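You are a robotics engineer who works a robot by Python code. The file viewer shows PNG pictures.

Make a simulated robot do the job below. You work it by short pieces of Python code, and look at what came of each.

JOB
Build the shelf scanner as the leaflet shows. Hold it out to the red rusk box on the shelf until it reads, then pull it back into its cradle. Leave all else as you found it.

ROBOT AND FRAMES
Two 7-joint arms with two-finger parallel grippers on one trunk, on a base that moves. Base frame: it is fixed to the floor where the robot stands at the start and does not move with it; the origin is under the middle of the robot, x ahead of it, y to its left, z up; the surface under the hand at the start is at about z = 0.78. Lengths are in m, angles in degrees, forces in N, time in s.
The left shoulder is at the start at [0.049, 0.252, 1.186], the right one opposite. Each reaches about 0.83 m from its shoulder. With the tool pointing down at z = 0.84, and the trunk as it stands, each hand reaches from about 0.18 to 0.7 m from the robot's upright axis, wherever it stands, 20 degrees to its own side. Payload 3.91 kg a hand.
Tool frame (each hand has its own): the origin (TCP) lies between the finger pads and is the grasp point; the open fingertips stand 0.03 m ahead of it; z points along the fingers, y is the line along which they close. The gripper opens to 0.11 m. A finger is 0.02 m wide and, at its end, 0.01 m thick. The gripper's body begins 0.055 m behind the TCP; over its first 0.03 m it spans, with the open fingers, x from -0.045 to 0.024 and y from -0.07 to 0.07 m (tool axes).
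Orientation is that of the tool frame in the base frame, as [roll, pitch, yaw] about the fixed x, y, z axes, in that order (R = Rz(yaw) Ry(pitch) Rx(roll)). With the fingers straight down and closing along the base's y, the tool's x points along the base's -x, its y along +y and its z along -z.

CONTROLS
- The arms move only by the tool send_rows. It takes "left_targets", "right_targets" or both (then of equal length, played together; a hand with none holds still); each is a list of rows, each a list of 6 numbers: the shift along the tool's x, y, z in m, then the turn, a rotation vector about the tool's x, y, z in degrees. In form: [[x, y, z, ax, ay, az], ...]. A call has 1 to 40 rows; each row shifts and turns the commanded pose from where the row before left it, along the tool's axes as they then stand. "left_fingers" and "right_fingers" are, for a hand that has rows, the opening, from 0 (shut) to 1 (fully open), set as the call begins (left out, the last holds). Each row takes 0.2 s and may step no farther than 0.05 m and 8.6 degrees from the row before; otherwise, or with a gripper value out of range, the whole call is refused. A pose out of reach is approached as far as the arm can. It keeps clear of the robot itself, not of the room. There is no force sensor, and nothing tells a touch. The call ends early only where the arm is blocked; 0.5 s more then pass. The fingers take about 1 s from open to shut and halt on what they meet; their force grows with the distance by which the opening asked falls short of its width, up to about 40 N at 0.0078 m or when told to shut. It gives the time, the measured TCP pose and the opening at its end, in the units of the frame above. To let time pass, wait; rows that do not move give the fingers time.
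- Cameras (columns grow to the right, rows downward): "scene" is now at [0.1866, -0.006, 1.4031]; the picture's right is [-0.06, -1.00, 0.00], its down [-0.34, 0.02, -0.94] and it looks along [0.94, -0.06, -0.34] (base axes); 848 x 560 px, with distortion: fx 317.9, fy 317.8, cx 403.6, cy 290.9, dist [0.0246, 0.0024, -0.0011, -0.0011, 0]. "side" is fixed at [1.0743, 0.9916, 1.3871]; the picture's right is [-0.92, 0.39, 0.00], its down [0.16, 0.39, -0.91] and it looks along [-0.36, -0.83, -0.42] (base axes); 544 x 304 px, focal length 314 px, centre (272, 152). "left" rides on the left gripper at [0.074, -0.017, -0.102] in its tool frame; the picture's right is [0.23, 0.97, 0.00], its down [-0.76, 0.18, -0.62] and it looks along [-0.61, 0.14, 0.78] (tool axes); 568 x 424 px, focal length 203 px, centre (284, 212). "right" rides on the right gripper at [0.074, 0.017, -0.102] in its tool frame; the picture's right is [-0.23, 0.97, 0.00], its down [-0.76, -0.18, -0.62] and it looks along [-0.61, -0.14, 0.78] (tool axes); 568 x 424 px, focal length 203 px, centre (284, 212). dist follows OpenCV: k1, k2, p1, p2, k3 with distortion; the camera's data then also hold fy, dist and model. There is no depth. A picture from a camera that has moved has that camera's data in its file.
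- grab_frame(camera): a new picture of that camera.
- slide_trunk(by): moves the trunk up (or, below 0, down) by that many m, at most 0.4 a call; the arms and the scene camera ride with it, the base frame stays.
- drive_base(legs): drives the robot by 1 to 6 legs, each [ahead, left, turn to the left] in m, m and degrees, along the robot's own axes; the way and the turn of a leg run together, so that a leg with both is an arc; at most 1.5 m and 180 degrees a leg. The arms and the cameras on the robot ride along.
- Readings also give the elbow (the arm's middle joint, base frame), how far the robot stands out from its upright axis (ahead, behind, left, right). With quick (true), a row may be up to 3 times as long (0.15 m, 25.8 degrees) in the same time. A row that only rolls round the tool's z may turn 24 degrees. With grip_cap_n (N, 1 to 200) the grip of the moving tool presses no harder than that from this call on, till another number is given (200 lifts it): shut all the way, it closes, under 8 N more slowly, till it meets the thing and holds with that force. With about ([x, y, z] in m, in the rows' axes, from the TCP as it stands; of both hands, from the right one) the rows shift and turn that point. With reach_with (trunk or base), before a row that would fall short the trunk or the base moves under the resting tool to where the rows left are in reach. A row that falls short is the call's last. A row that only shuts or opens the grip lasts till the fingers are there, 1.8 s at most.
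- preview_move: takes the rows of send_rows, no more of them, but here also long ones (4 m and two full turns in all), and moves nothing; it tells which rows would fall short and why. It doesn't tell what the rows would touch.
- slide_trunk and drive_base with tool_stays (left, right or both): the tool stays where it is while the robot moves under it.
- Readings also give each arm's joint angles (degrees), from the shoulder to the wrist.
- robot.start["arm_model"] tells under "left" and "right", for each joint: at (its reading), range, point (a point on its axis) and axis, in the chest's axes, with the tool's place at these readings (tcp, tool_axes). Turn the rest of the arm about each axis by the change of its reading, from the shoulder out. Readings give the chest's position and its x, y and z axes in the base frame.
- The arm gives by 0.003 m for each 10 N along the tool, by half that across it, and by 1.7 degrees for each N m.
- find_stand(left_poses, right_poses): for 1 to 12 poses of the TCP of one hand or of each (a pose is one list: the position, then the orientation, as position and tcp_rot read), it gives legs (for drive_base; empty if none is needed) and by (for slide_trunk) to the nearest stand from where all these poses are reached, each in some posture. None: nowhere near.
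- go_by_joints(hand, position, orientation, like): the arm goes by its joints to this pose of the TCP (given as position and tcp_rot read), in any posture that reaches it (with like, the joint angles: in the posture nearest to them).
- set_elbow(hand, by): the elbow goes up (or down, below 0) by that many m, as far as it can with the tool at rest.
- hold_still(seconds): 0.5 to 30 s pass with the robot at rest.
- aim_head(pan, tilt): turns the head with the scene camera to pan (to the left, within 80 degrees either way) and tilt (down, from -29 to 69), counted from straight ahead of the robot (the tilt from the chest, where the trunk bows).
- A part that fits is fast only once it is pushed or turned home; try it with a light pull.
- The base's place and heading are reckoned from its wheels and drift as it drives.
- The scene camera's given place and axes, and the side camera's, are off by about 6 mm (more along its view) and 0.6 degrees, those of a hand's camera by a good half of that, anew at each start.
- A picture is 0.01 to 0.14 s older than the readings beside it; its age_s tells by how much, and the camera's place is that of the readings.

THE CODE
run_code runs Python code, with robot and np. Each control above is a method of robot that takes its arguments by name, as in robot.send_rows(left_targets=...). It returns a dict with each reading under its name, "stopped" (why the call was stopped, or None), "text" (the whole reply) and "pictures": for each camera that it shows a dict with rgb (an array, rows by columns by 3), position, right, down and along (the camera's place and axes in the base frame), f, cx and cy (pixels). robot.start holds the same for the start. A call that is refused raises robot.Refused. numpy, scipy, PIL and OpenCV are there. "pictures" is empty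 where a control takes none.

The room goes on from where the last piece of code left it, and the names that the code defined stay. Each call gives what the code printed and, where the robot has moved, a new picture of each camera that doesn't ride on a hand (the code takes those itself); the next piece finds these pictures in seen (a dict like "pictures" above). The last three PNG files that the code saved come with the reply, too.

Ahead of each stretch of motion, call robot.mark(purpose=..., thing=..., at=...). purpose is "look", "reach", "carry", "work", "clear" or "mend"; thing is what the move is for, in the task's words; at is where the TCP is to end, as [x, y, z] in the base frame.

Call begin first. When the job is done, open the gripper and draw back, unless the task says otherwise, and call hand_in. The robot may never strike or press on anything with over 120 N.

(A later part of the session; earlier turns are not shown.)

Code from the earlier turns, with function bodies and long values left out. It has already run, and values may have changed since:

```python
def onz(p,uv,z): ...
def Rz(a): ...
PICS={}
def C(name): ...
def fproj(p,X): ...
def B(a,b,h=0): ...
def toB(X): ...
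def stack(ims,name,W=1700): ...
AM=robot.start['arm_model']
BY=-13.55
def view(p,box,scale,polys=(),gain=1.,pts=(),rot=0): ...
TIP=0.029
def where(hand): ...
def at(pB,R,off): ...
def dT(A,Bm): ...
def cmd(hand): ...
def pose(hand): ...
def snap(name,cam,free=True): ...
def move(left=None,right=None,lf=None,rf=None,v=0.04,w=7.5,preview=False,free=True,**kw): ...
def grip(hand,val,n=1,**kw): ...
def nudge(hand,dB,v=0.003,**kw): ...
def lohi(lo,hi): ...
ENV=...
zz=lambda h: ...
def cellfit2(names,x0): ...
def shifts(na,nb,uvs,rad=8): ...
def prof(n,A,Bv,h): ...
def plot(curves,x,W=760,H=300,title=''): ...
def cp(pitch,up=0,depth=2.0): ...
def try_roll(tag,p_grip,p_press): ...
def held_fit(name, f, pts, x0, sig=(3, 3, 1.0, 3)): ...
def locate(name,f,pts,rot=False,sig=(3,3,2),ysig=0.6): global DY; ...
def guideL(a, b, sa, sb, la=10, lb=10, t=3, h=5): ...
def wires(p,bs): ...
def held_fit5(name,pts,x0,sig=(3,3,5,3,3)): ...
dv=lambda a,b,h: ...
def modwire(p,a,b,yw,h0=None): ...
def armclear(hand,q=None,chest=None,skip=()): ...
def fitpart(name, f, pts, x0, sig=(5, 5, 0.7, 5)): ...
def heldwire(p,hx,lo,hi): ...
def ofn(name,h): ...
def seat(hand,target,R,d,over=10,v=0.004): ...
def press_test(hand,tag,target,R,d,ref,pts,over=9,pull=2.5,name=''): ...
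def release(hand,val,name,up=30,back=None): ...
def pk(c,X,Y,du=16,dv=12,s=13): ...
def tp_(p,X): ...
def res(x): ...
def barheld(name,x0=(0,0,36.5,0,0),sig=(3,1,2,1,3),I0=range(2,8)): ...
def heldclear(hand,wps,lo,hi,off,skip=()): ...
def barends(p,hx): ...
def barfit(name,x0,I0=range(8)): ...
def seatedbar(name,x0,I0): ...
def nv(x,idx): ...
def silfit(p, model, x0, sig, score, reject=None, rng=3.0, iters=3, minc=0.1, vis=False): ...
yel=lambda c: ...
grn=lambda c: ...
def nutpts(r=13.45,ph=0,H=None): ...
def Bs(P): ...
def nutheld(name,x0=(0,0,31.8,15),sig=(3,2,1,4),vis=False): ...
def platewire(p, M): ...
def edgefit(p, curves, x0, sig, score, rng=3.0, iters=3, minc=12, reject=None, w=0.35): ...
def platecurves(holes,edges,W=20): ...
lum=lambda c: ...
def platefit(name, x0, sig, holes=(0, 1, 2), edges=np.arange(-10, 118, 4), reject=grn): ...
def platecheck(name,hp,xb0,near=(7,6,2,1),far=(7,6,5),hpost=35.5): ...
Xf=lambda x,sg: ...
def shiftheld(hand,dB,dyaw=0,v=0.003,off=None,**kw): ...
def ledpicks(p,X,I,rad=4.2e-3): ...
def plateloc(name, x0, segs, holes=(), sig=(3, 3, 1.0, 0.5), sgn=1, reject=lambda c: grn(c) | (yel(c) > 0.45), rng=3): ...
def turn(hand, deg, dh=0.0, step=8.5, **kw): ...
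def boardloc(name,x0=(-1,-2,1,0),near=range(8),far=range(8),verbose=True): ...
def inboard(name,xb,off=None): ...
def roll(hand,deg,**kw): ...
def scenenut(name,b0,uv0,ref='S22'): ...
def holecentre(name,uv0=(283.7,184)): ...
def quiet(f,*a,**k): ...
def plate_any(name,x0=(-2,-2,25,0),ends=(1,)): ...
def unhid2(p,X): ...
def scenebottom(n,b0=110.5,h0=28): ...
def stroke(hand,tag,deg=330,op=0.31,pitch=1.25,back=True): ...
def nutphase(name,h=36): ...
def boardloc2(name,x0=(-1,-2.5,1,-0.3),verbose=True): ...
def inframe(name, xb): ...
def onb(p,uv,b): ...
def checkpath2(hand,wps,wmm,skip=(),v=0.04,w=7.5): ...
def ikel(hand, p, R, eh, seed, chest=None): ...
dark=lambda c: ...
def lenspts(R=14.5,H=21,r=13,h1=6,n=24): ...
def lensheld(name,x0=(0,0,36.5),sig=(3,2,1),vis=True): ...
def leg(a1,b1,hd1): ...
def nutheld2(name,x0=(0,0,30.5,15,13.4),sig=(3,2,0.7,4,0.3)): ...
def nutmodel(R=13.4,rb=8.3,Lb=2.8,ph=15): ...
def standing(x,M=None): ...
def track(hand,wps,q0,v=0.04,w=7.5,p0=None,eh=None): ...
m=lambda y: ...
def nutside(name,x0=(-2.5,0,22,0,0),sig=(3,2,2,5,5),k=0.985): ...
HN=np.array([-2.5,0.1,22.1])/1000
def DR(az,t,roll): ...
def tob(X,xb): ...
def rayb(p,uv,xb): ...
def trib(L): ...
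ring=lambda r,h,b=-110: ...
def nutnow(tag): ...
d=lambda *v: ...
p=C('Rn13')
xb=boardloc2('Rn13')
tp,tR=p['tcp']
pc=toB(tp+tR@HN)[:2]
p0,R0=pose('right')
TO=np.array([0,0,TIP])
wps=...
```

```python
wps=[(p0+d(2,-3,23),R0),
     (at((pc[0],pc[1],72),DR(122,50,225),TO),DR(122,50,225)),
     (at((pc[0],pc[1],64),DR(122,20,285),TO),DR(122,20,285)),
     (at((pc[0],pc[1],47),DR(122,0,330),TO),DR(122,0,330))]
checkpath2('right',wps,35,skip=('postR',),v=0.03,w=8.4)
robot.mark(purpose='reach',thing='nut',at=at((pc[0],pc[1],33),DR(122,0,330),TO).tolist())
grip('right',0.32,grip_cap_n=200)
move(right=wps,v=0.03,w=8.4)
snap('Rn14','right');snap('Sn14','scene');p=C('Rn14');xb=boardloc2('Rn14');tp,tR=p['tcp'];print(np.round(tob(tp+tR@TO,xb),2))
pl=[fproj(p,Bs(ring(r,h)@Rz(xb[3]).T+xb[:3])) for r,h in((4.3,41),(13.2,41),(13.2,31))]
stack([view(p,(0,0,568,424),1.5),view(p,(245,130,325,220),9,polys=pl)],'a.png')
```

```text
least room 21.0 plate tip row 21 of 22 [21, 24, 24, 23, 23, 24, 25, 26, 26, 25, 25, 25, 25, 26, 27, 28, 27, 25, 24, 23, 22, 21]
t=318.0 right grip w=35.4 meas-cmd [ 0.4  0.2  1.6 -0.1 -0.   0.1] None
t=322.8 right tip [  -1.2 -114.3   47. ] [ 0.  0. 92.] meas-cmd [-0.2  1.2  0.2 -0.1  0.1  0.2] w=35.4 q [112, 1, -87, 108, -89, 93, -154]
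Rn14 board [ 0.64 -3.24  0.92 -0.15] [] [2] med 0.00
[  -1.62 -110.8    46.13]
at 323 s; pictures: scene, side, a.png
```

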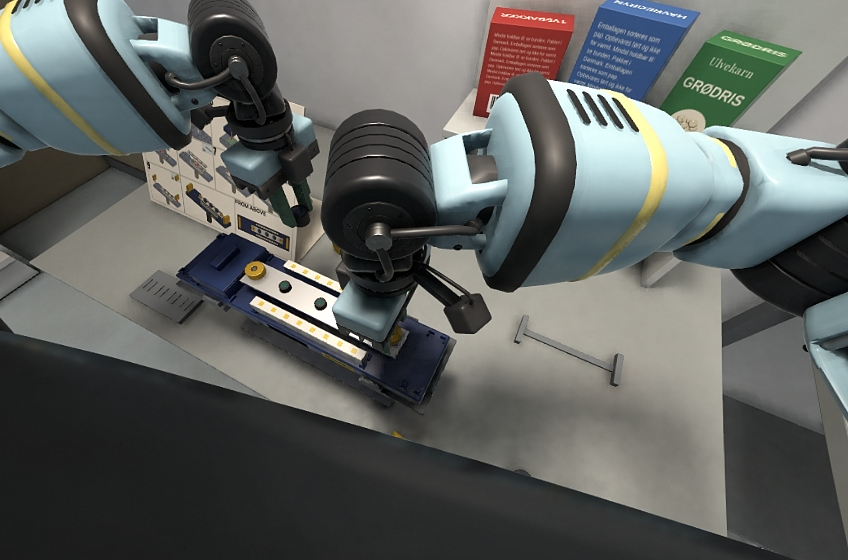

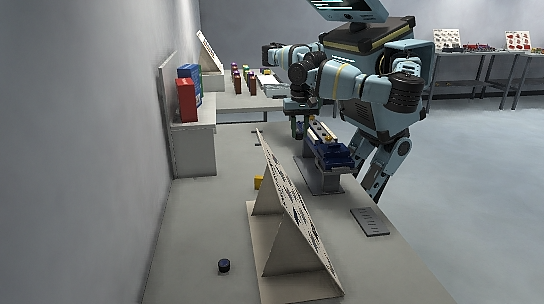

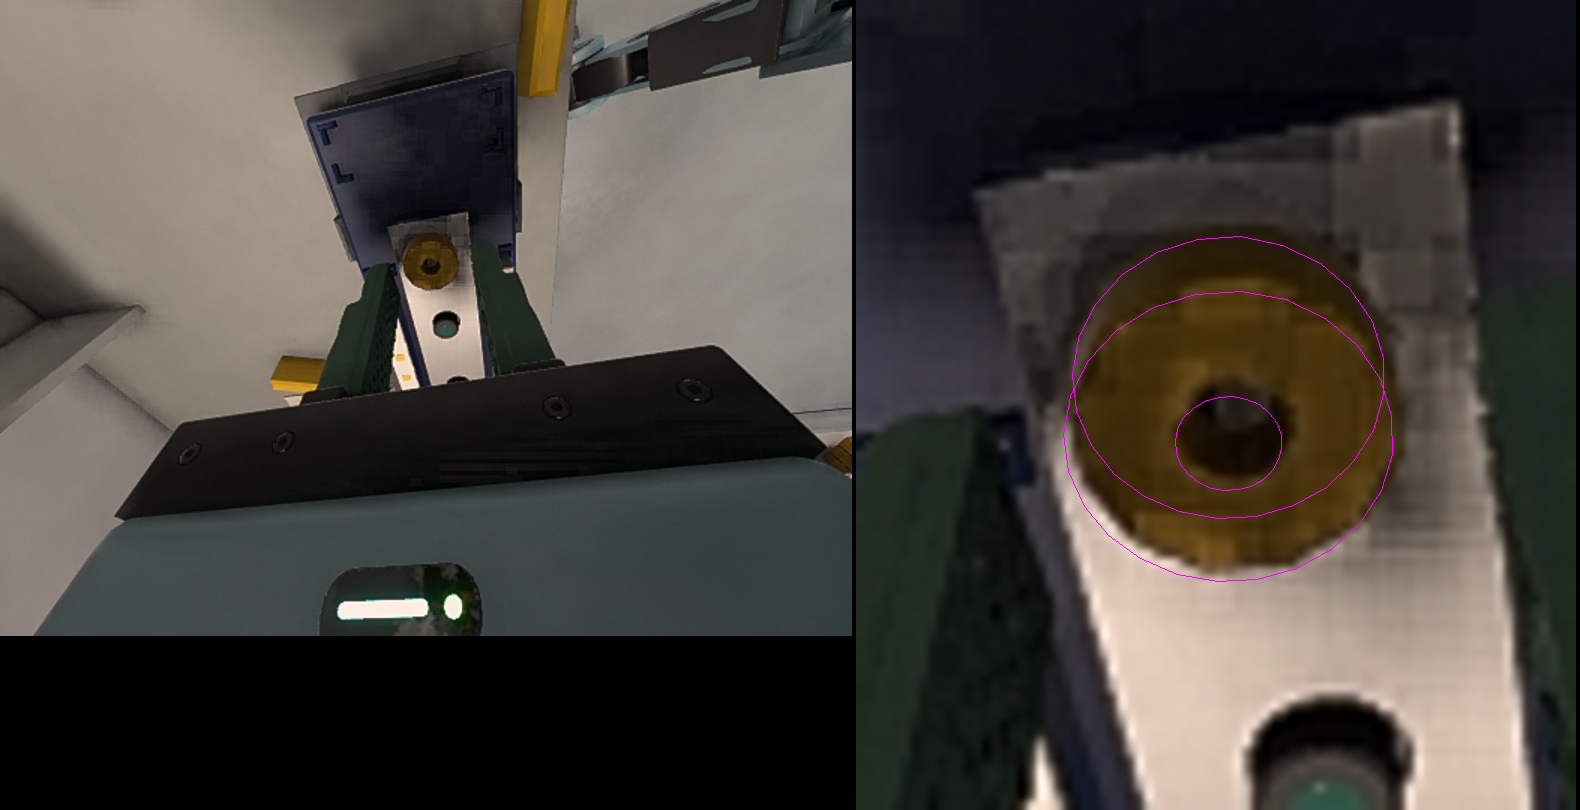

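```python
m=lambda x:Bs(nutpts(x[4],x[3],10)+[x[0],x[1],x[2]-10])
xn,O=silfit(p,m,(-0.5,-114.5,41.5,17,13.2),(3,3,0.4,6,0.3),yel,grn,vis=True)
uv=fproj(p,m(xn));view(p,(245,135,325,215),11,polys=[uv[[*range(k,k+12),k]] for k in(0,12)],pts=O,gain=1.6).save('a.png')
print(toB(tp+tR@TO),where('right'),armclear('right'))
print(toB(onz(p,(286.8,177.6),B(0,0,41.5)[2])))
```

```text
sil [  -0.46 -114.05   41.51   12.61   13.2 ] 57 rms 0.26
[  -1.2742 -114.0338   47.0559] (array([  -1.2, -114.3,   47. ]), array([ 0.,  0., 92.])) (180, 'postR', 8, array([ 118., -398.,  251.]), array([  -2., -114.,  267.]))
[  -0.1684 -114.3751   41.5   ]
at 323 s; pictures: a.png
```

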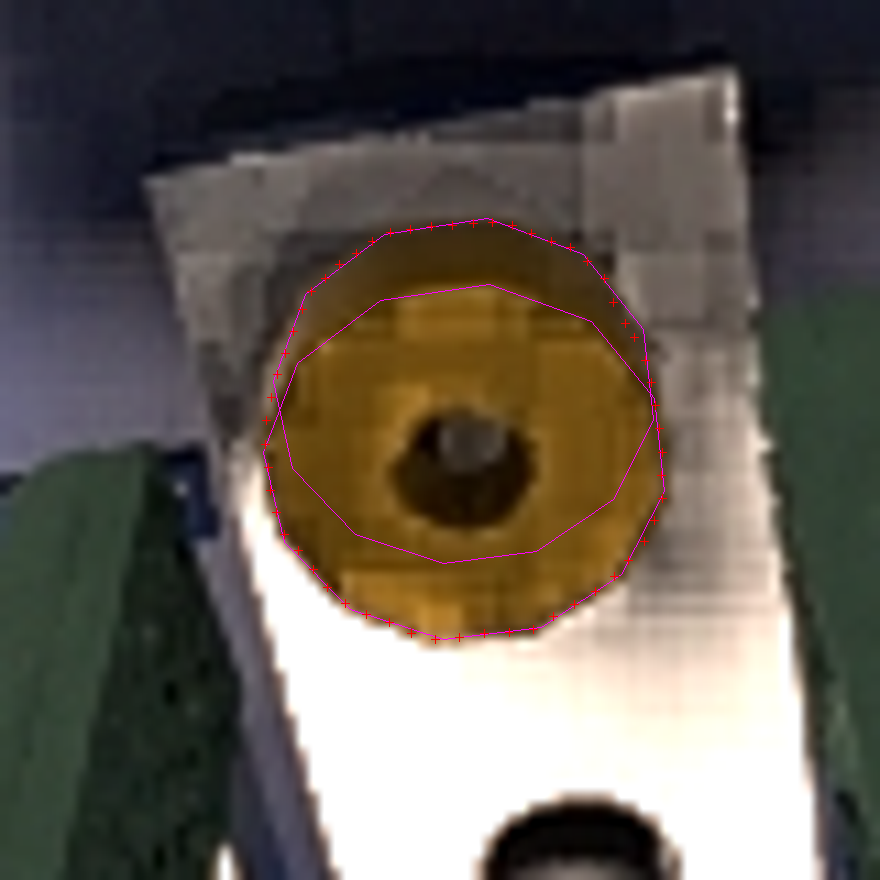

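```python
HELD=np.array([0,0,0.026])
shiftheld('right',(0.85,0.0,-14),8,v=0.007)
snap('Rn15','right');print(holecentre('Rn15',(288,188)))
robot.mark(purpose='work',thing='nut',at=pose('right')[0].tolist())
grip('right',0.0)
snap('Rn16','right',False)
nudge('right',(0,0,-3.0),0.003,free=False)
turn('right',-330,-1.25*330/360,step=25.4,quick=True);snap('Rn17','right',False)
stack([view(C(n),(245,145,325,225),7,gain=1.6) for n in('Rn15','Rn16','Rn17')],'a.png')
```

```text
t=323.6 right tip [  -0.3 -114.2   33.1] [  0.   0. 100.] meas-cmd [ 0.4  0.8  0.8 -0.2  0.1  0. ] w=35.4 q [110, 1, -88, 107, -91, 92, -162]
[290.5227 187.6645]
t=324.2 right grip w=25.8 meas-cmd [ 0.1  0.7  0.8 -0.2  0.1  0. ] None
t=324.6 right tip [  -0.3 -114.2   30.1] [  0.   0. 100.] meas-cmd [ 0.1  0.6  3.8 -0.2  0.   0. ] w=25.8 q [110, 1, -88, 107, -91, 92, -162]
t=327.7 right tip [  -0.3 -114.2   28.9] [  0.   0. 130.] meas-cmd [-0.1  1.4  3.5  0.1  0.   0.3] w=25.8 q [105, 1, -85, 108, -95, 97, 168]
at 328 s; pictures: scene, side, a.png
```

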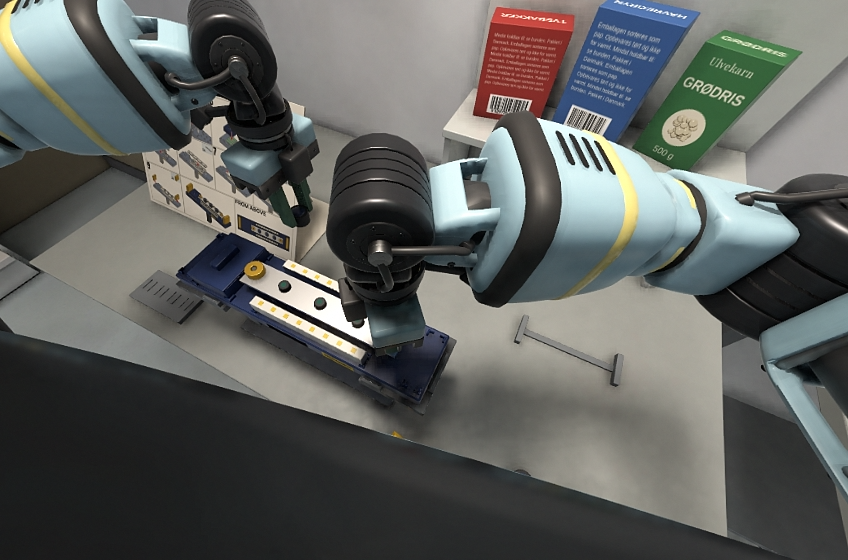

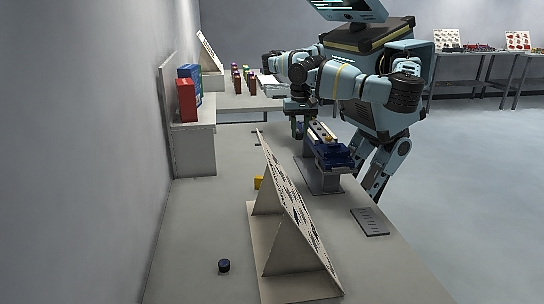

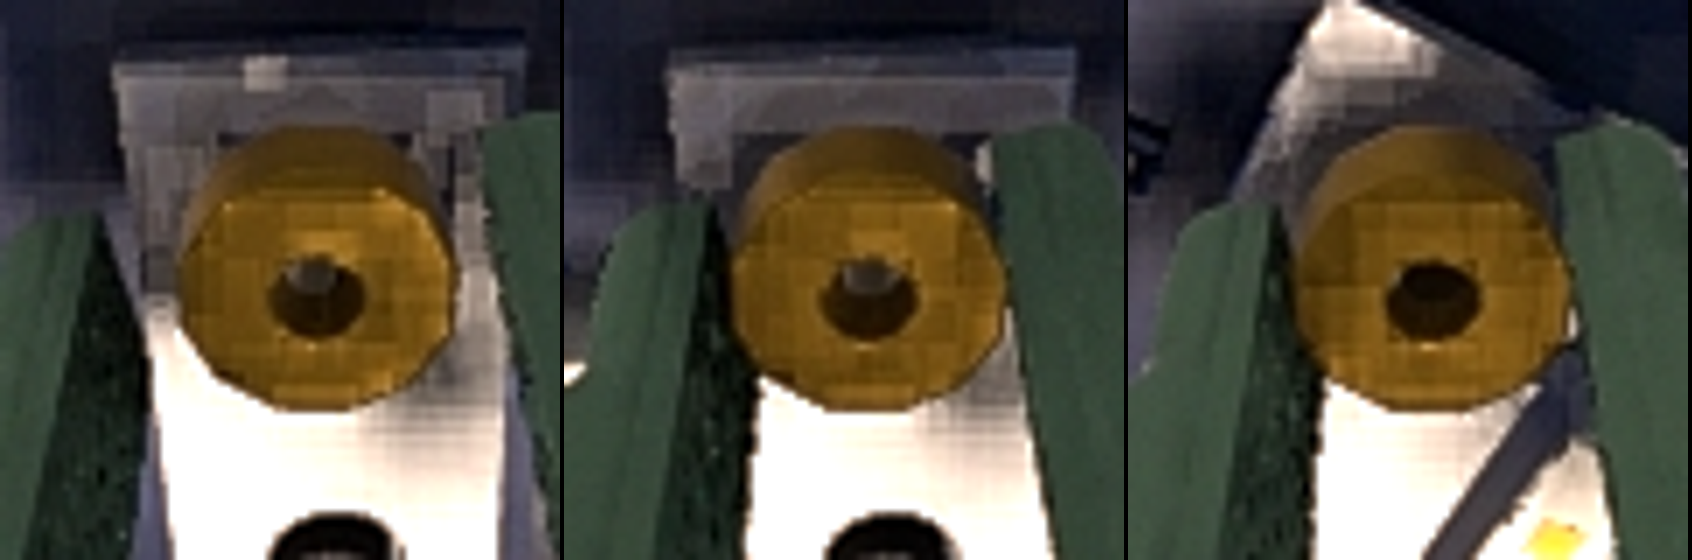

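```python
nudge('right',(0,0,2.8),0.004,free=False)
grip('right',0.31);turn('right',330,0.0,step=25.4,quick=True);snap('Rn18','right');snap('Sn18','scene')
print(holecentre('Rn18',(289,188)))
stack([view(C(n),(245,145,325,225),7,gain=1.6) for n in('Rn15','Rn18')]+[view(C('Sn18'),(370,310,420,360),11,gain=1.3)],'a.png')
print(boardloc('Sn18',(-0.2,-2.5,0,-0.4),near=range(1,8),far=range(5,8)))
```

```text
t=328.2 right tip [  -0.3 -114.2   31.7] [  0.   0. 130.] meas-cmd [-0.1  1.4  0.7  0.1  0.1  0.3] w=25.8 q [105, 1, -85, 108, -95, 97, 168]
t=328.8 right grip w=33.5 meas-cmd [-0.3  0.1  0.4  0.1  0.1  0. ] None
t=331.8 right tip [  -0.3 -114.2   31.7] [  0.   0. 100.] meas-cmd [-1.   0.6 -0.1  0.2  0.2  0.2] w=33.5 q [110, 1, -89, 107, -92, 92, -162]
[288.4372 188.3884]
Sn18 board [-0.07 -1.61 -0.38 -0.31] 7 3 med 0.04
[-0.0708 -1.611  -0.3821 -0.3117]
at 332 s; pictures: scene, side, a.png
```

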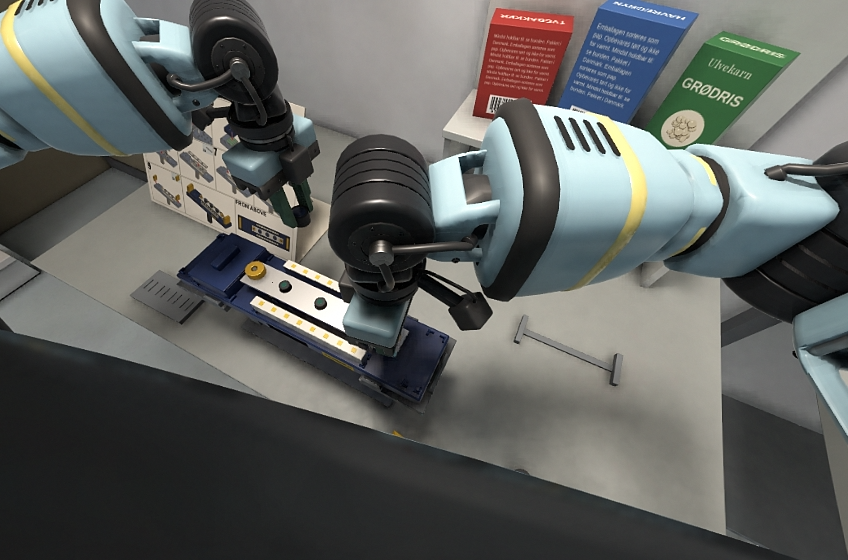

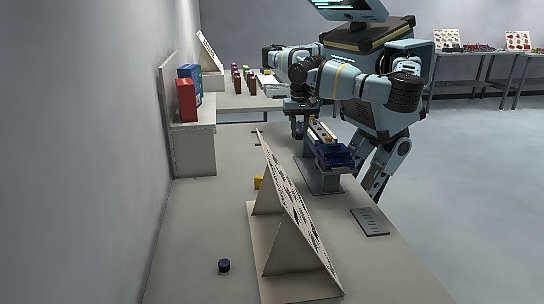

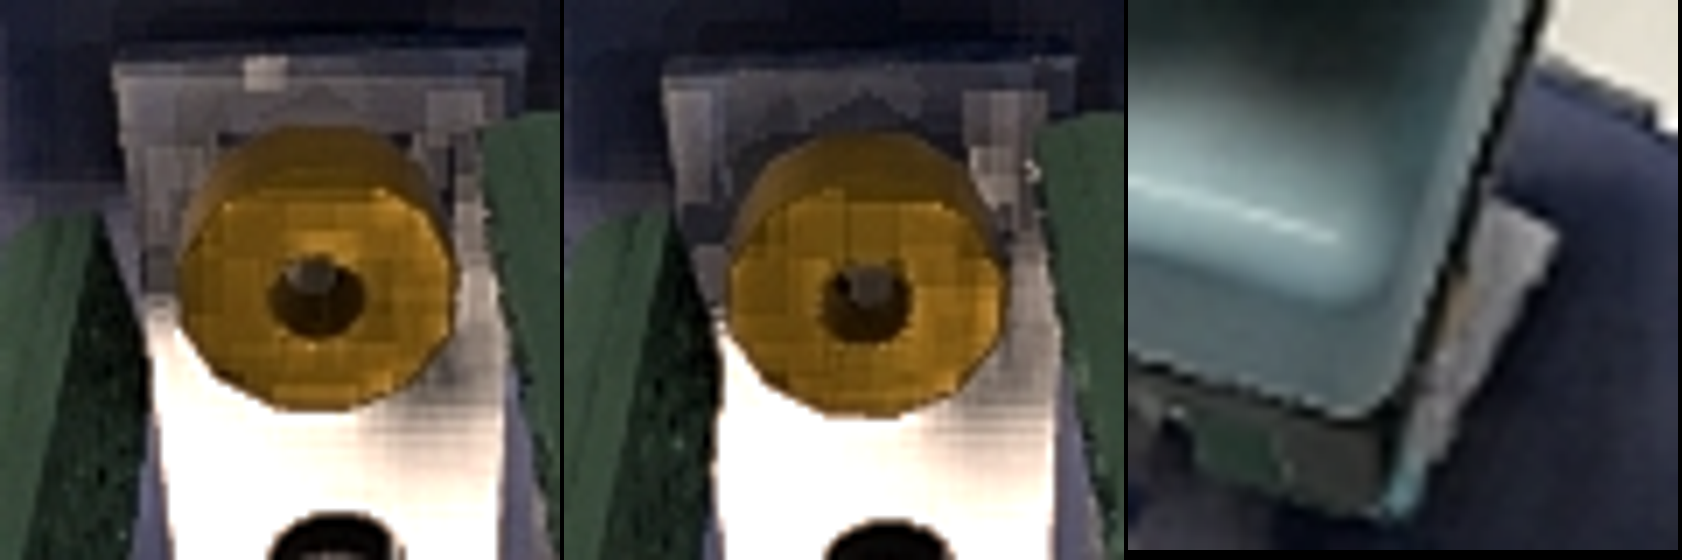

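```python
def stroke2(hand,tag,deg=330,op=0.31,pitch=1.25):
    grip(hand,0.0)
    turn(hand,-deg,-pitch*deg/360,step=25.4,quick=True);snap(tag+'a',hand,False)
    grip(hand,op);turn(hand,deg,0.0,step=25.4,quick=True);snap(tag+'b',hand,False)
stroke2('right','Rk2');stroke2('right','Rk3')
stack([view(C(n),(250,150,326,222),7,gain=1.6) for n in('Rn18','Rk2b','Rk3b')],'a.png')
```

```text
t=332.4 right grip w=24.9 meas-cmd [-0.9  0.6 -0.   0.2  0.2  0.2] None
t=335.4 right tip [  -0.3 -114.2   30.6] [  0.   0. 130.] meas-cmd [0.1 0.  0.7 0.2 0.1 0. ] w=23.8 q [105, 1, -85, 107, -95, 96, 168]
t=336.0 right grip w=34.1 meas-cmd [-0.9 -0.1  0.1  0.2  0.  -0.1] None
t=339.1 right tip [  -0.3 -114.2   30.6] [  0.   0. 100.] meas-cmd [-0.8  0.4  0.5 -0.  -0.1  0.1] w=34.1 q [110, 1, -89, 107, -92, 92, -162]
t=339.6 right grip w=25.6 meas-cmd [-0.8  0.6  0.5 -0.  -0.   0.1] None
t=342.7 right tip [  -0.3 -114.2   29.4] [  0.   0. 130.] meas-cmd [-0.8 -0.2  0.3 -0.   0.  -0.2] w=25.6 q [105, 1, -85, 107, -95, 97, 168]
t=343.2 right grip w=34.4 meas-cmd [-0.1 -0.4  0.9 -0.1 -0.   0.2] None
t=346.3 right tip [  -0.3 -114.2   29.4] [  0.   0. 100.] meas-cmd [-0.3 -0.7  0.6  0.1  0.1  0.3] w=34.4 q [110, 1, -89, 107, -92, 91, -162]
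at 346 s; pictures: scene, side, a.png
```

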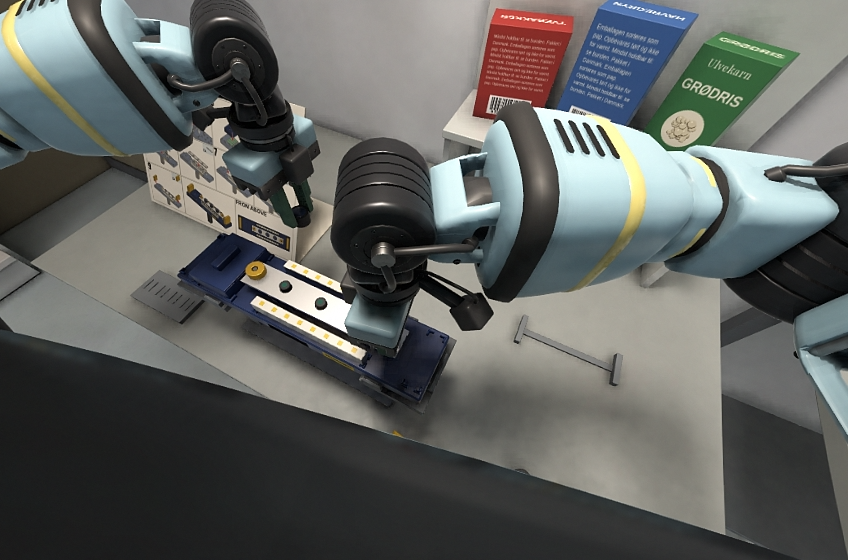

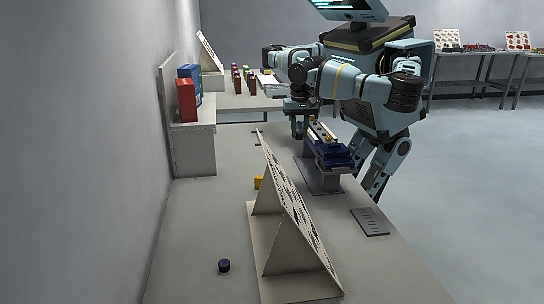

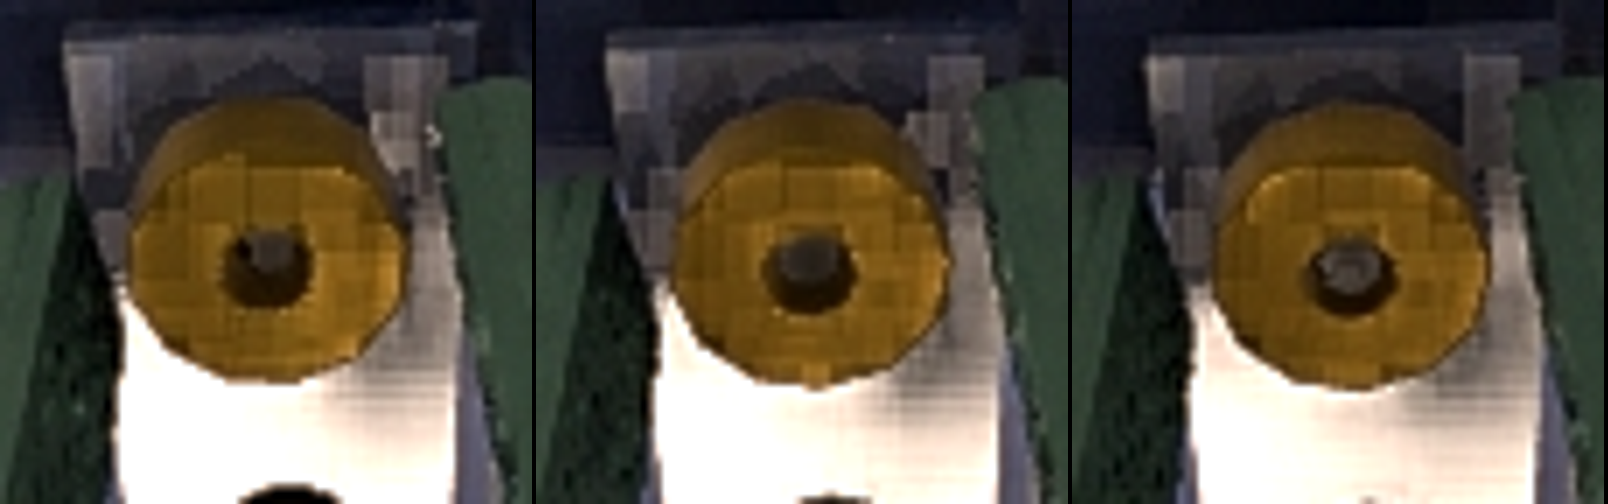

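```python
grip('right',0.0)
turn('right',-330,-1.25*330/360,step=25.4,quick=True);snap('Rk4a','right',False)
grip('right',0.31);turn('right',240,0.0,step=25.4,quick=True);snap('Rk4b','right',False)
stack([view(C(n),(250,150,326,222),7,gain=1.6) for n in('Rk3b','Rk4a','Rk4b')],'a.png')
```

```text
t=346.8 right grip w=25.9 meas-cmd [-0.6 -0.8  0.5  0.1  0.1  0.3] None
t=349.9 right tip [  -0.3 -114.2   28.3] [  0.   0. 130.] meas-cmd [-0.2 -0.2  0.2 -0.1  0.1  0.1] w=25.9 q [105, 1, -85, 108, -95, 97, 168]
t=350.4 right grip w=34.6 meas-cmd [-0.  -0.2 -1.  -0.   0.1  0.2] None
t=352.9 right tip [  -0.3 -114.2   28.3] [ 0.  0. 10.] meas-cmd [ 0.3  0.9 -0.  -0.  -0.2  0.1] w=34.6 q [110, 1, -89, 107, -92, 92, -72]
at 353 s; pictures: scene, side, a.png
```

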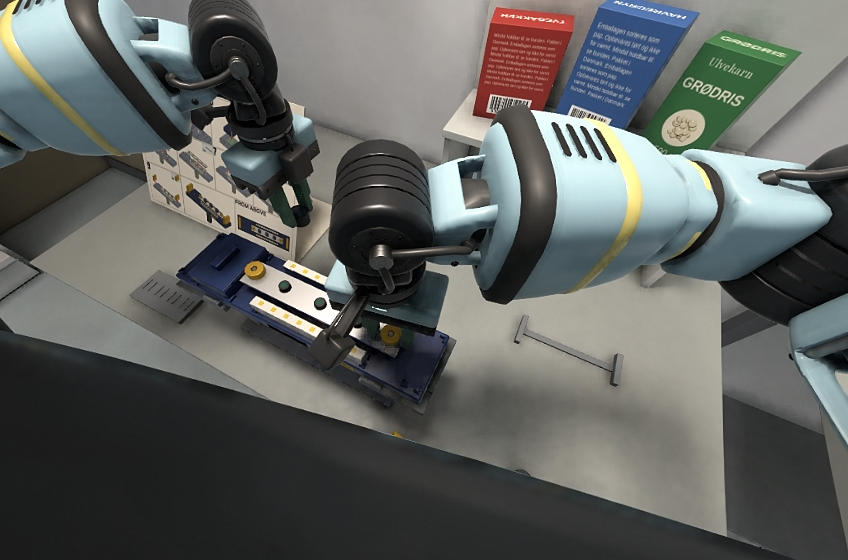

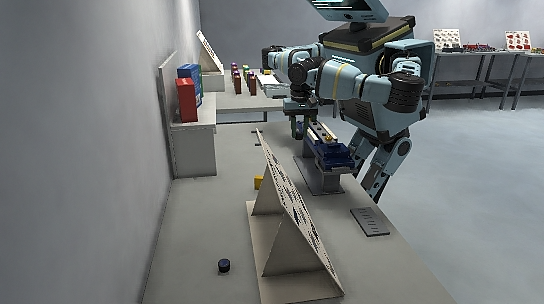

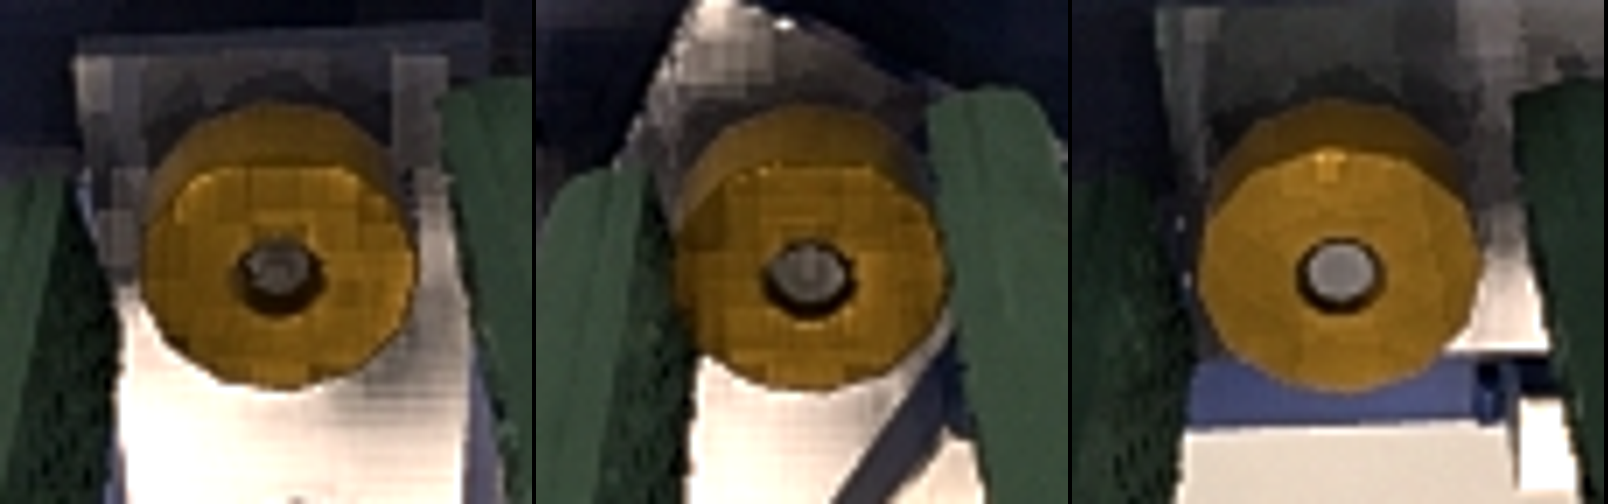

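```python
grip('right',0.0)
turn('right',-90,-0.3,step=17,quick=True);snap('Rk5a','right',False)
turn('right',-40,-0.15);snap('Rk5b','right',False)
for n in('Rk4b','Rk5a','Rk5b'):
    p=C(n);tp,tR=p['tcp'];print(n,np.round(holecentre(n,(288,188)),2))
stack([view(C(n),(250,150,326,222),7,gain=1.6) for n in('Rk4b','Rk5a','Rk5b')],'a.png')
```

```text
t=353.4 right grip w=23.7 meas-cmd [ 0.2  0.8  0.  -0.1 -0.2  0.2] None
t=355.1 right tip [  -0.3 -114.2   28. ] [  0.   0. -80.] meas-cmd [ 0.8  0.6 -0.2 -0.2  0.1  0.1] w=23.7 q [108, 1, -88, 107, -93, 93, 18]
t=356.5 right tip [  -0.3 -114.2   27.8] [   0.    0. -120.] meas-cmd [-0.3  0.9  0.2 -0.1  0.2  0.3] w=23.7 q [108, 1, -88, 107, -93, 94, 58]
Rk4b [288.81 189.71]
Rk5a [288.73 189.54]
Rk5b [288.89 189.52]
at 356 s; pictures: scene, side, a.png
```

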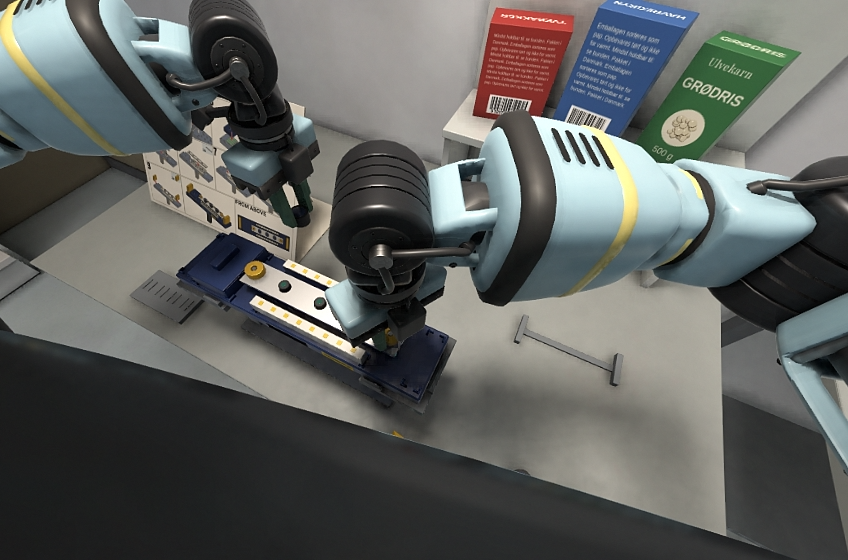

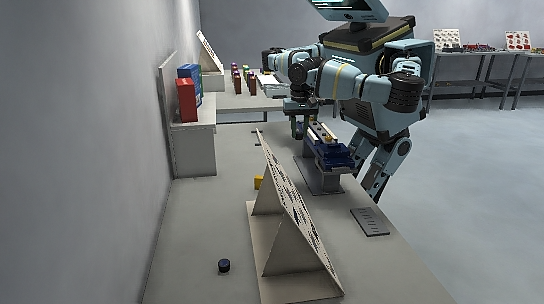

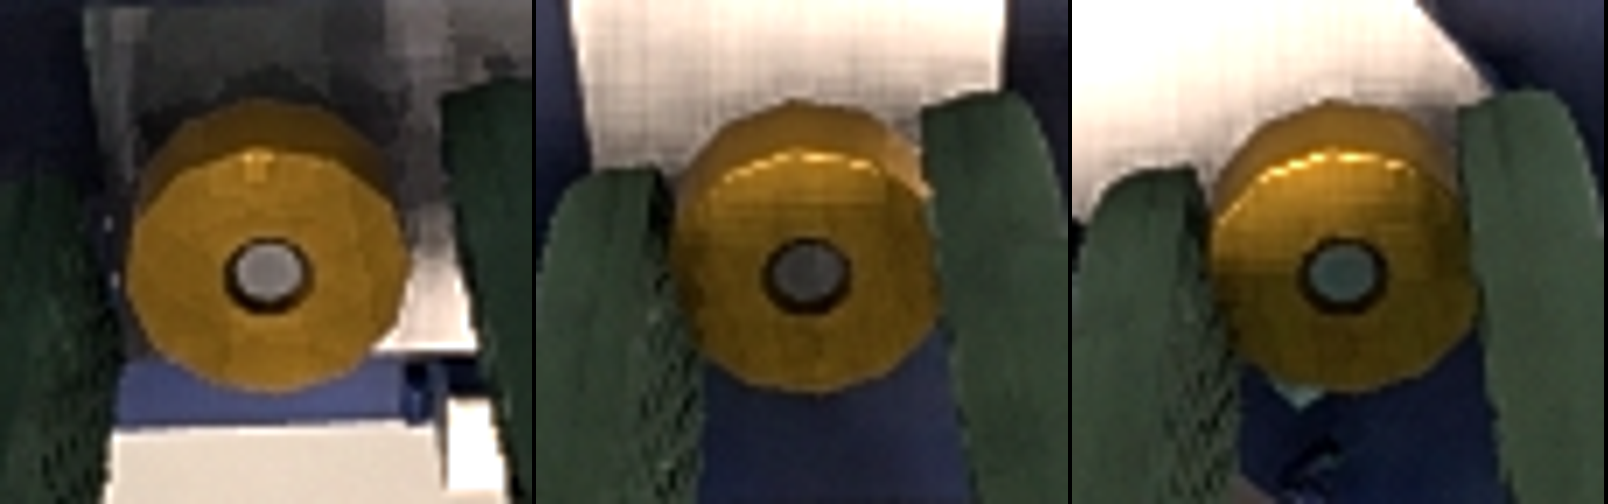

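```python
turn('right',-30,-0.1);snap('Rk5c','right',False)
print([np.round(dT(cmd('right'),C(n)['M'] if 'M' in C(n) else PICS[n]['M']),2) for n in('Rk5c',)])
stack([view(C(n),(250,150,326,222),10,gain=1.6) for n in('Rk5b','Rk5c')],'a.png')
```

```text
t=357.6 right tip [  -0.3 -114.2   27.7] [   0.    0. -150.] meas-cmd [-0.4  0.5 -0.5 -0.   0.1  0.4] w=23.7 q [107, 1, -87, 107, -94, 94, 88]
[array([-0.37,  0.46, -0.55, -0.02,  0.05,  0.41])]
at 358 s; pictures: scene, side, a.png
```

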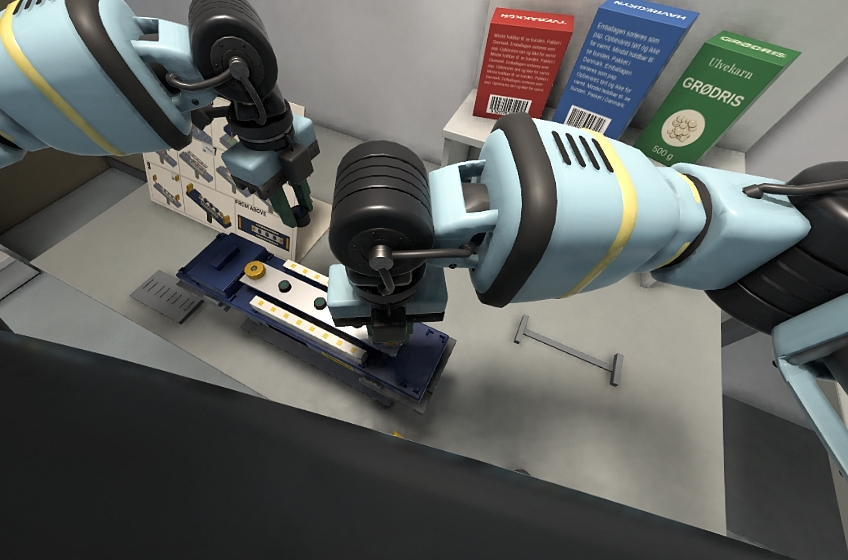

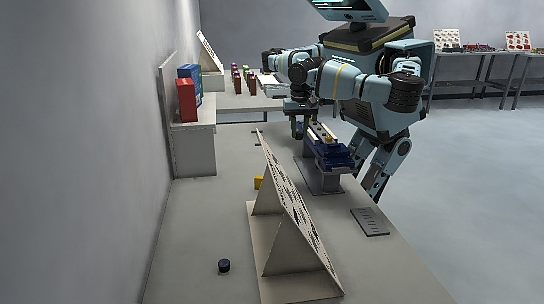

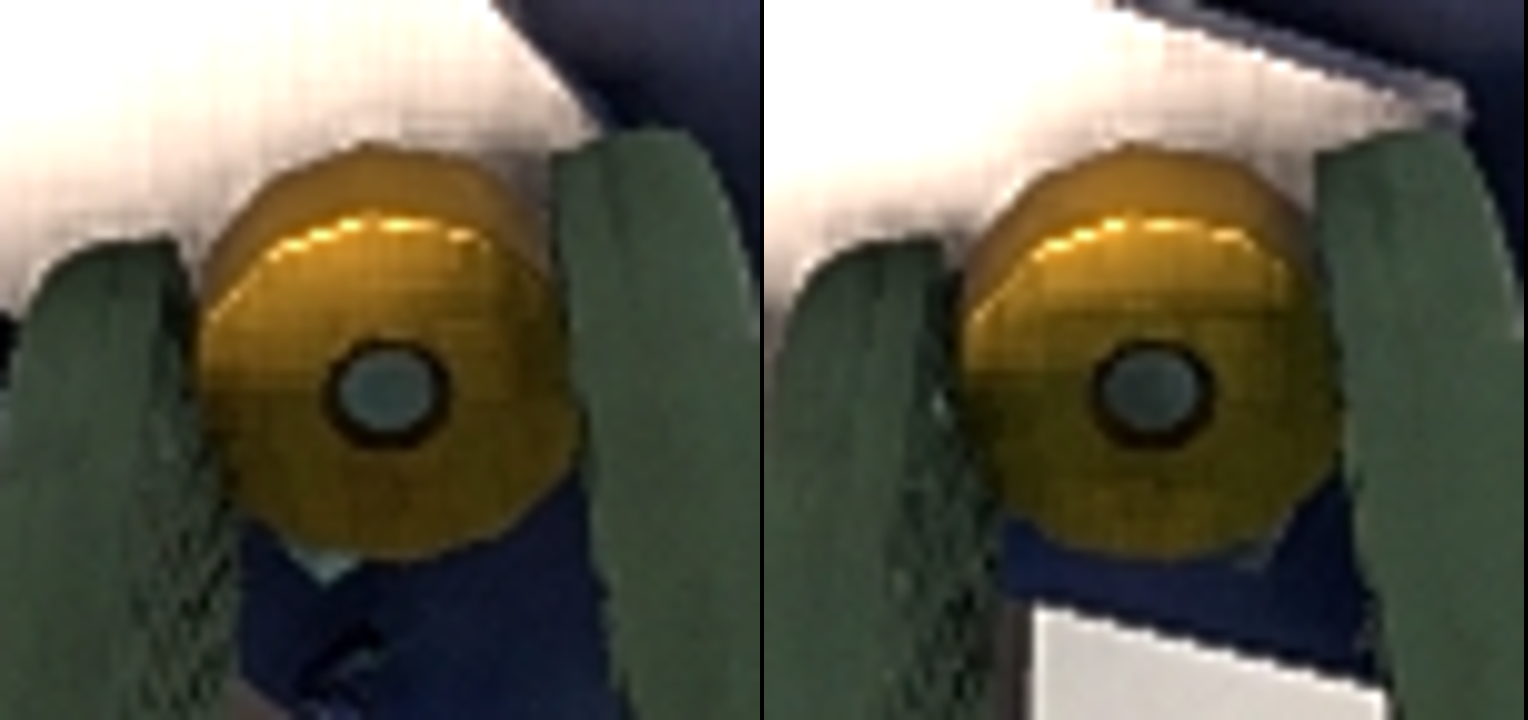

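```python
turn('right',-20,-0.05);snap('Rk5d','right',False)
stack([view(C(n),(250,150,326,222),10,gain=1.6) for n in('Rk5c','Rk5d')],'a.png')
```

```text
t=358.5 right tip [  -0.3 -114.2   27.7] [   0.    0. -170.] meas-cmd [ 0.5  1.4  0.2 -0.   0.   0.4] w=23.7 q [106, 1, -87, 107, -94, 95, 108]
at 358 s; pictures: scene, side, a.png
```

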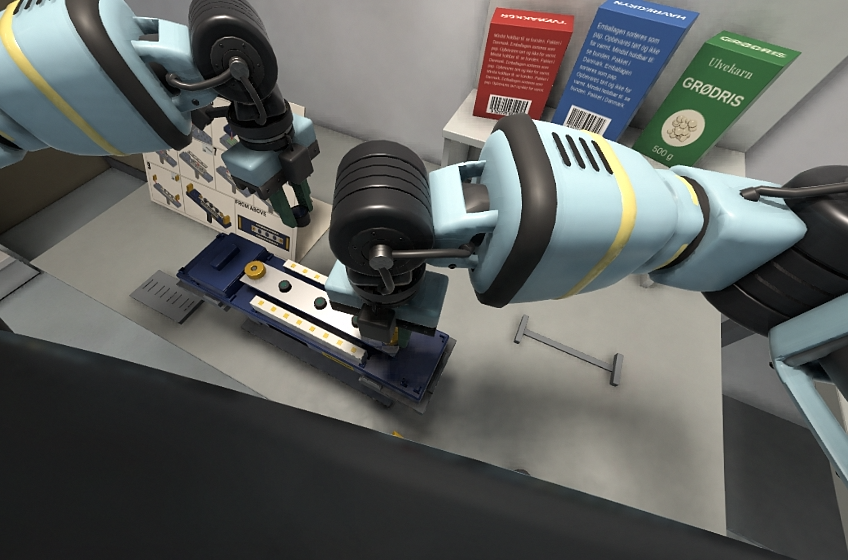

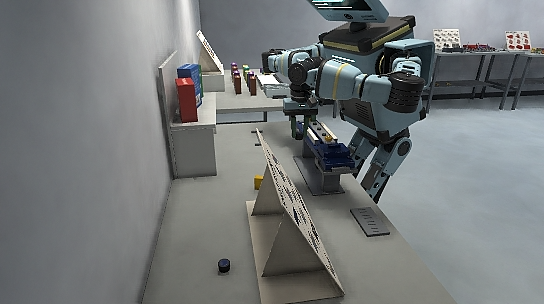

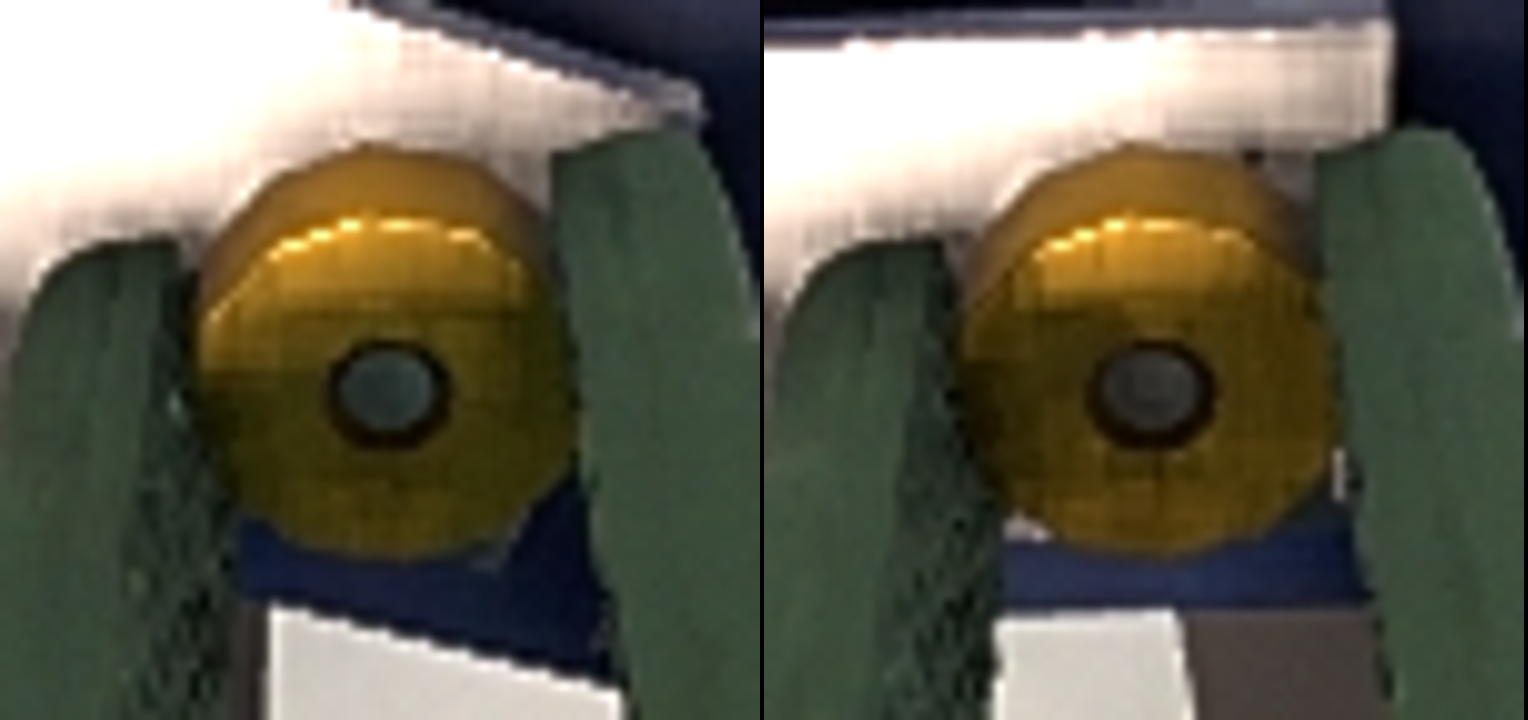

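```python
turn('right',-40,-0.1);snap('Rk5e','right',False)
stack([view(C(n),(250,150,326,222),10,gain=1.6) for n in('Rk5d','Rk5e')],'a.png')
```

```text
t=359.9 right tip [  -0.3 -114.2   27.6] [  0.   0. 150.] meas-cmd [-0.8  0.1 -1.   0.1 -0.   0.8] w=23.7 q [105, 1, -86, 108, -95, 96, 147]
at 360 s; pictures: scene, side, a.png
```

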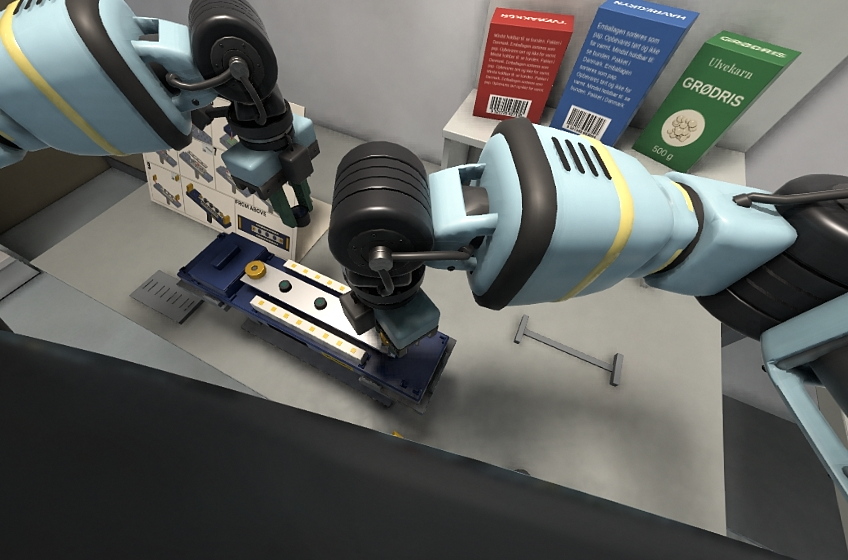

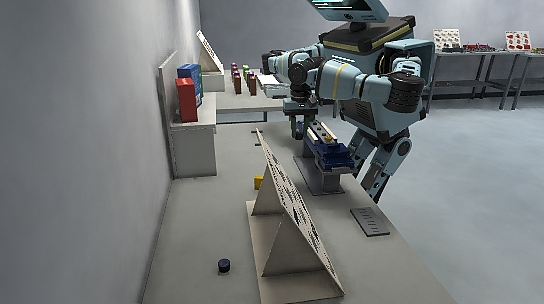

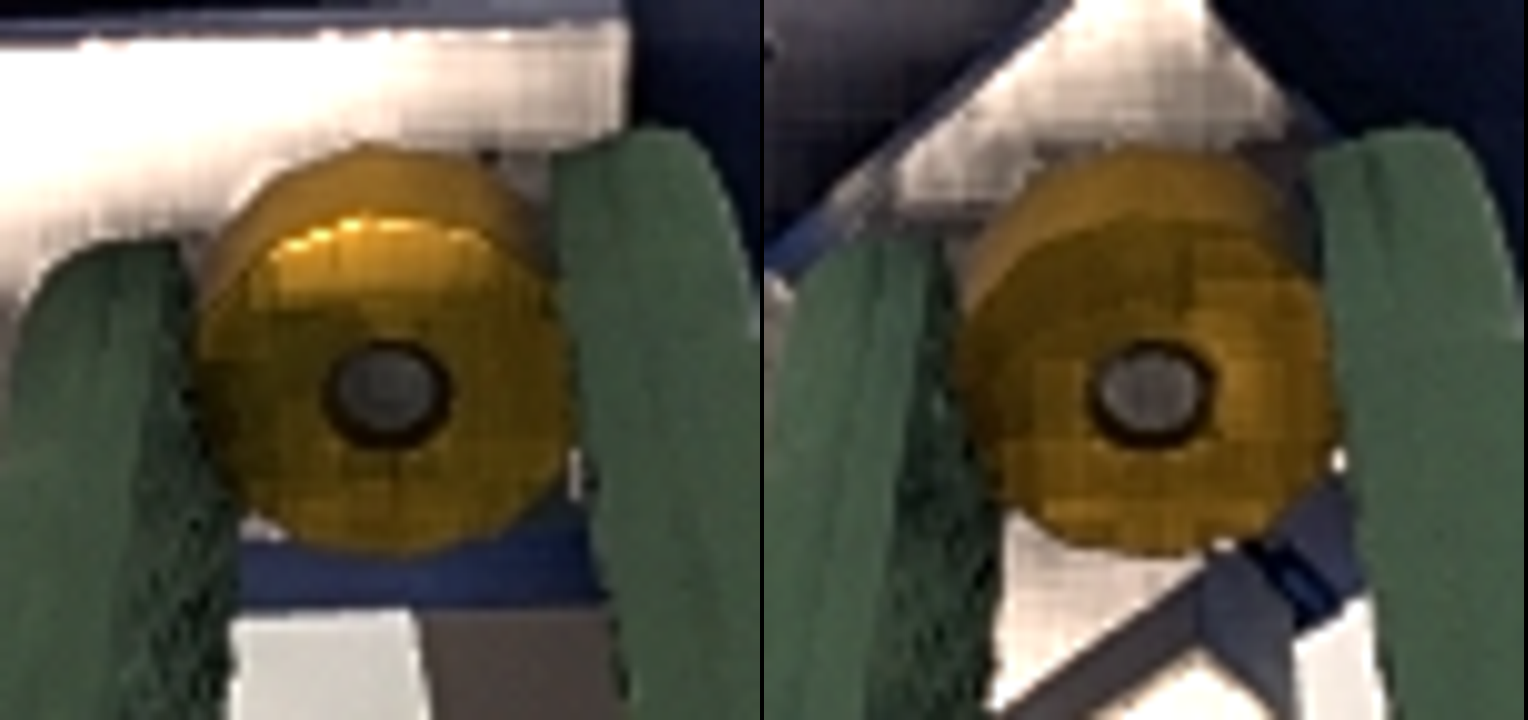

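```python
turn('right',-20,0);snap('Rk5f','right',False)
stack([view(C(n),(250,150,326,222),10,gain=1.6) for n in('Rk5e','Rk5f')],'a.png')
```

```text
t=360.9 right tip [  -0.3 -114.2   27.6] [  0.   0. 130.] meas-cmd [-0.9  0.6  0.   0.2  0.1  1.2] w=23.8 q [105, 1, -85, 108, -96, 97, 167]
at 361 s; pictures: scene, side, a.png
```

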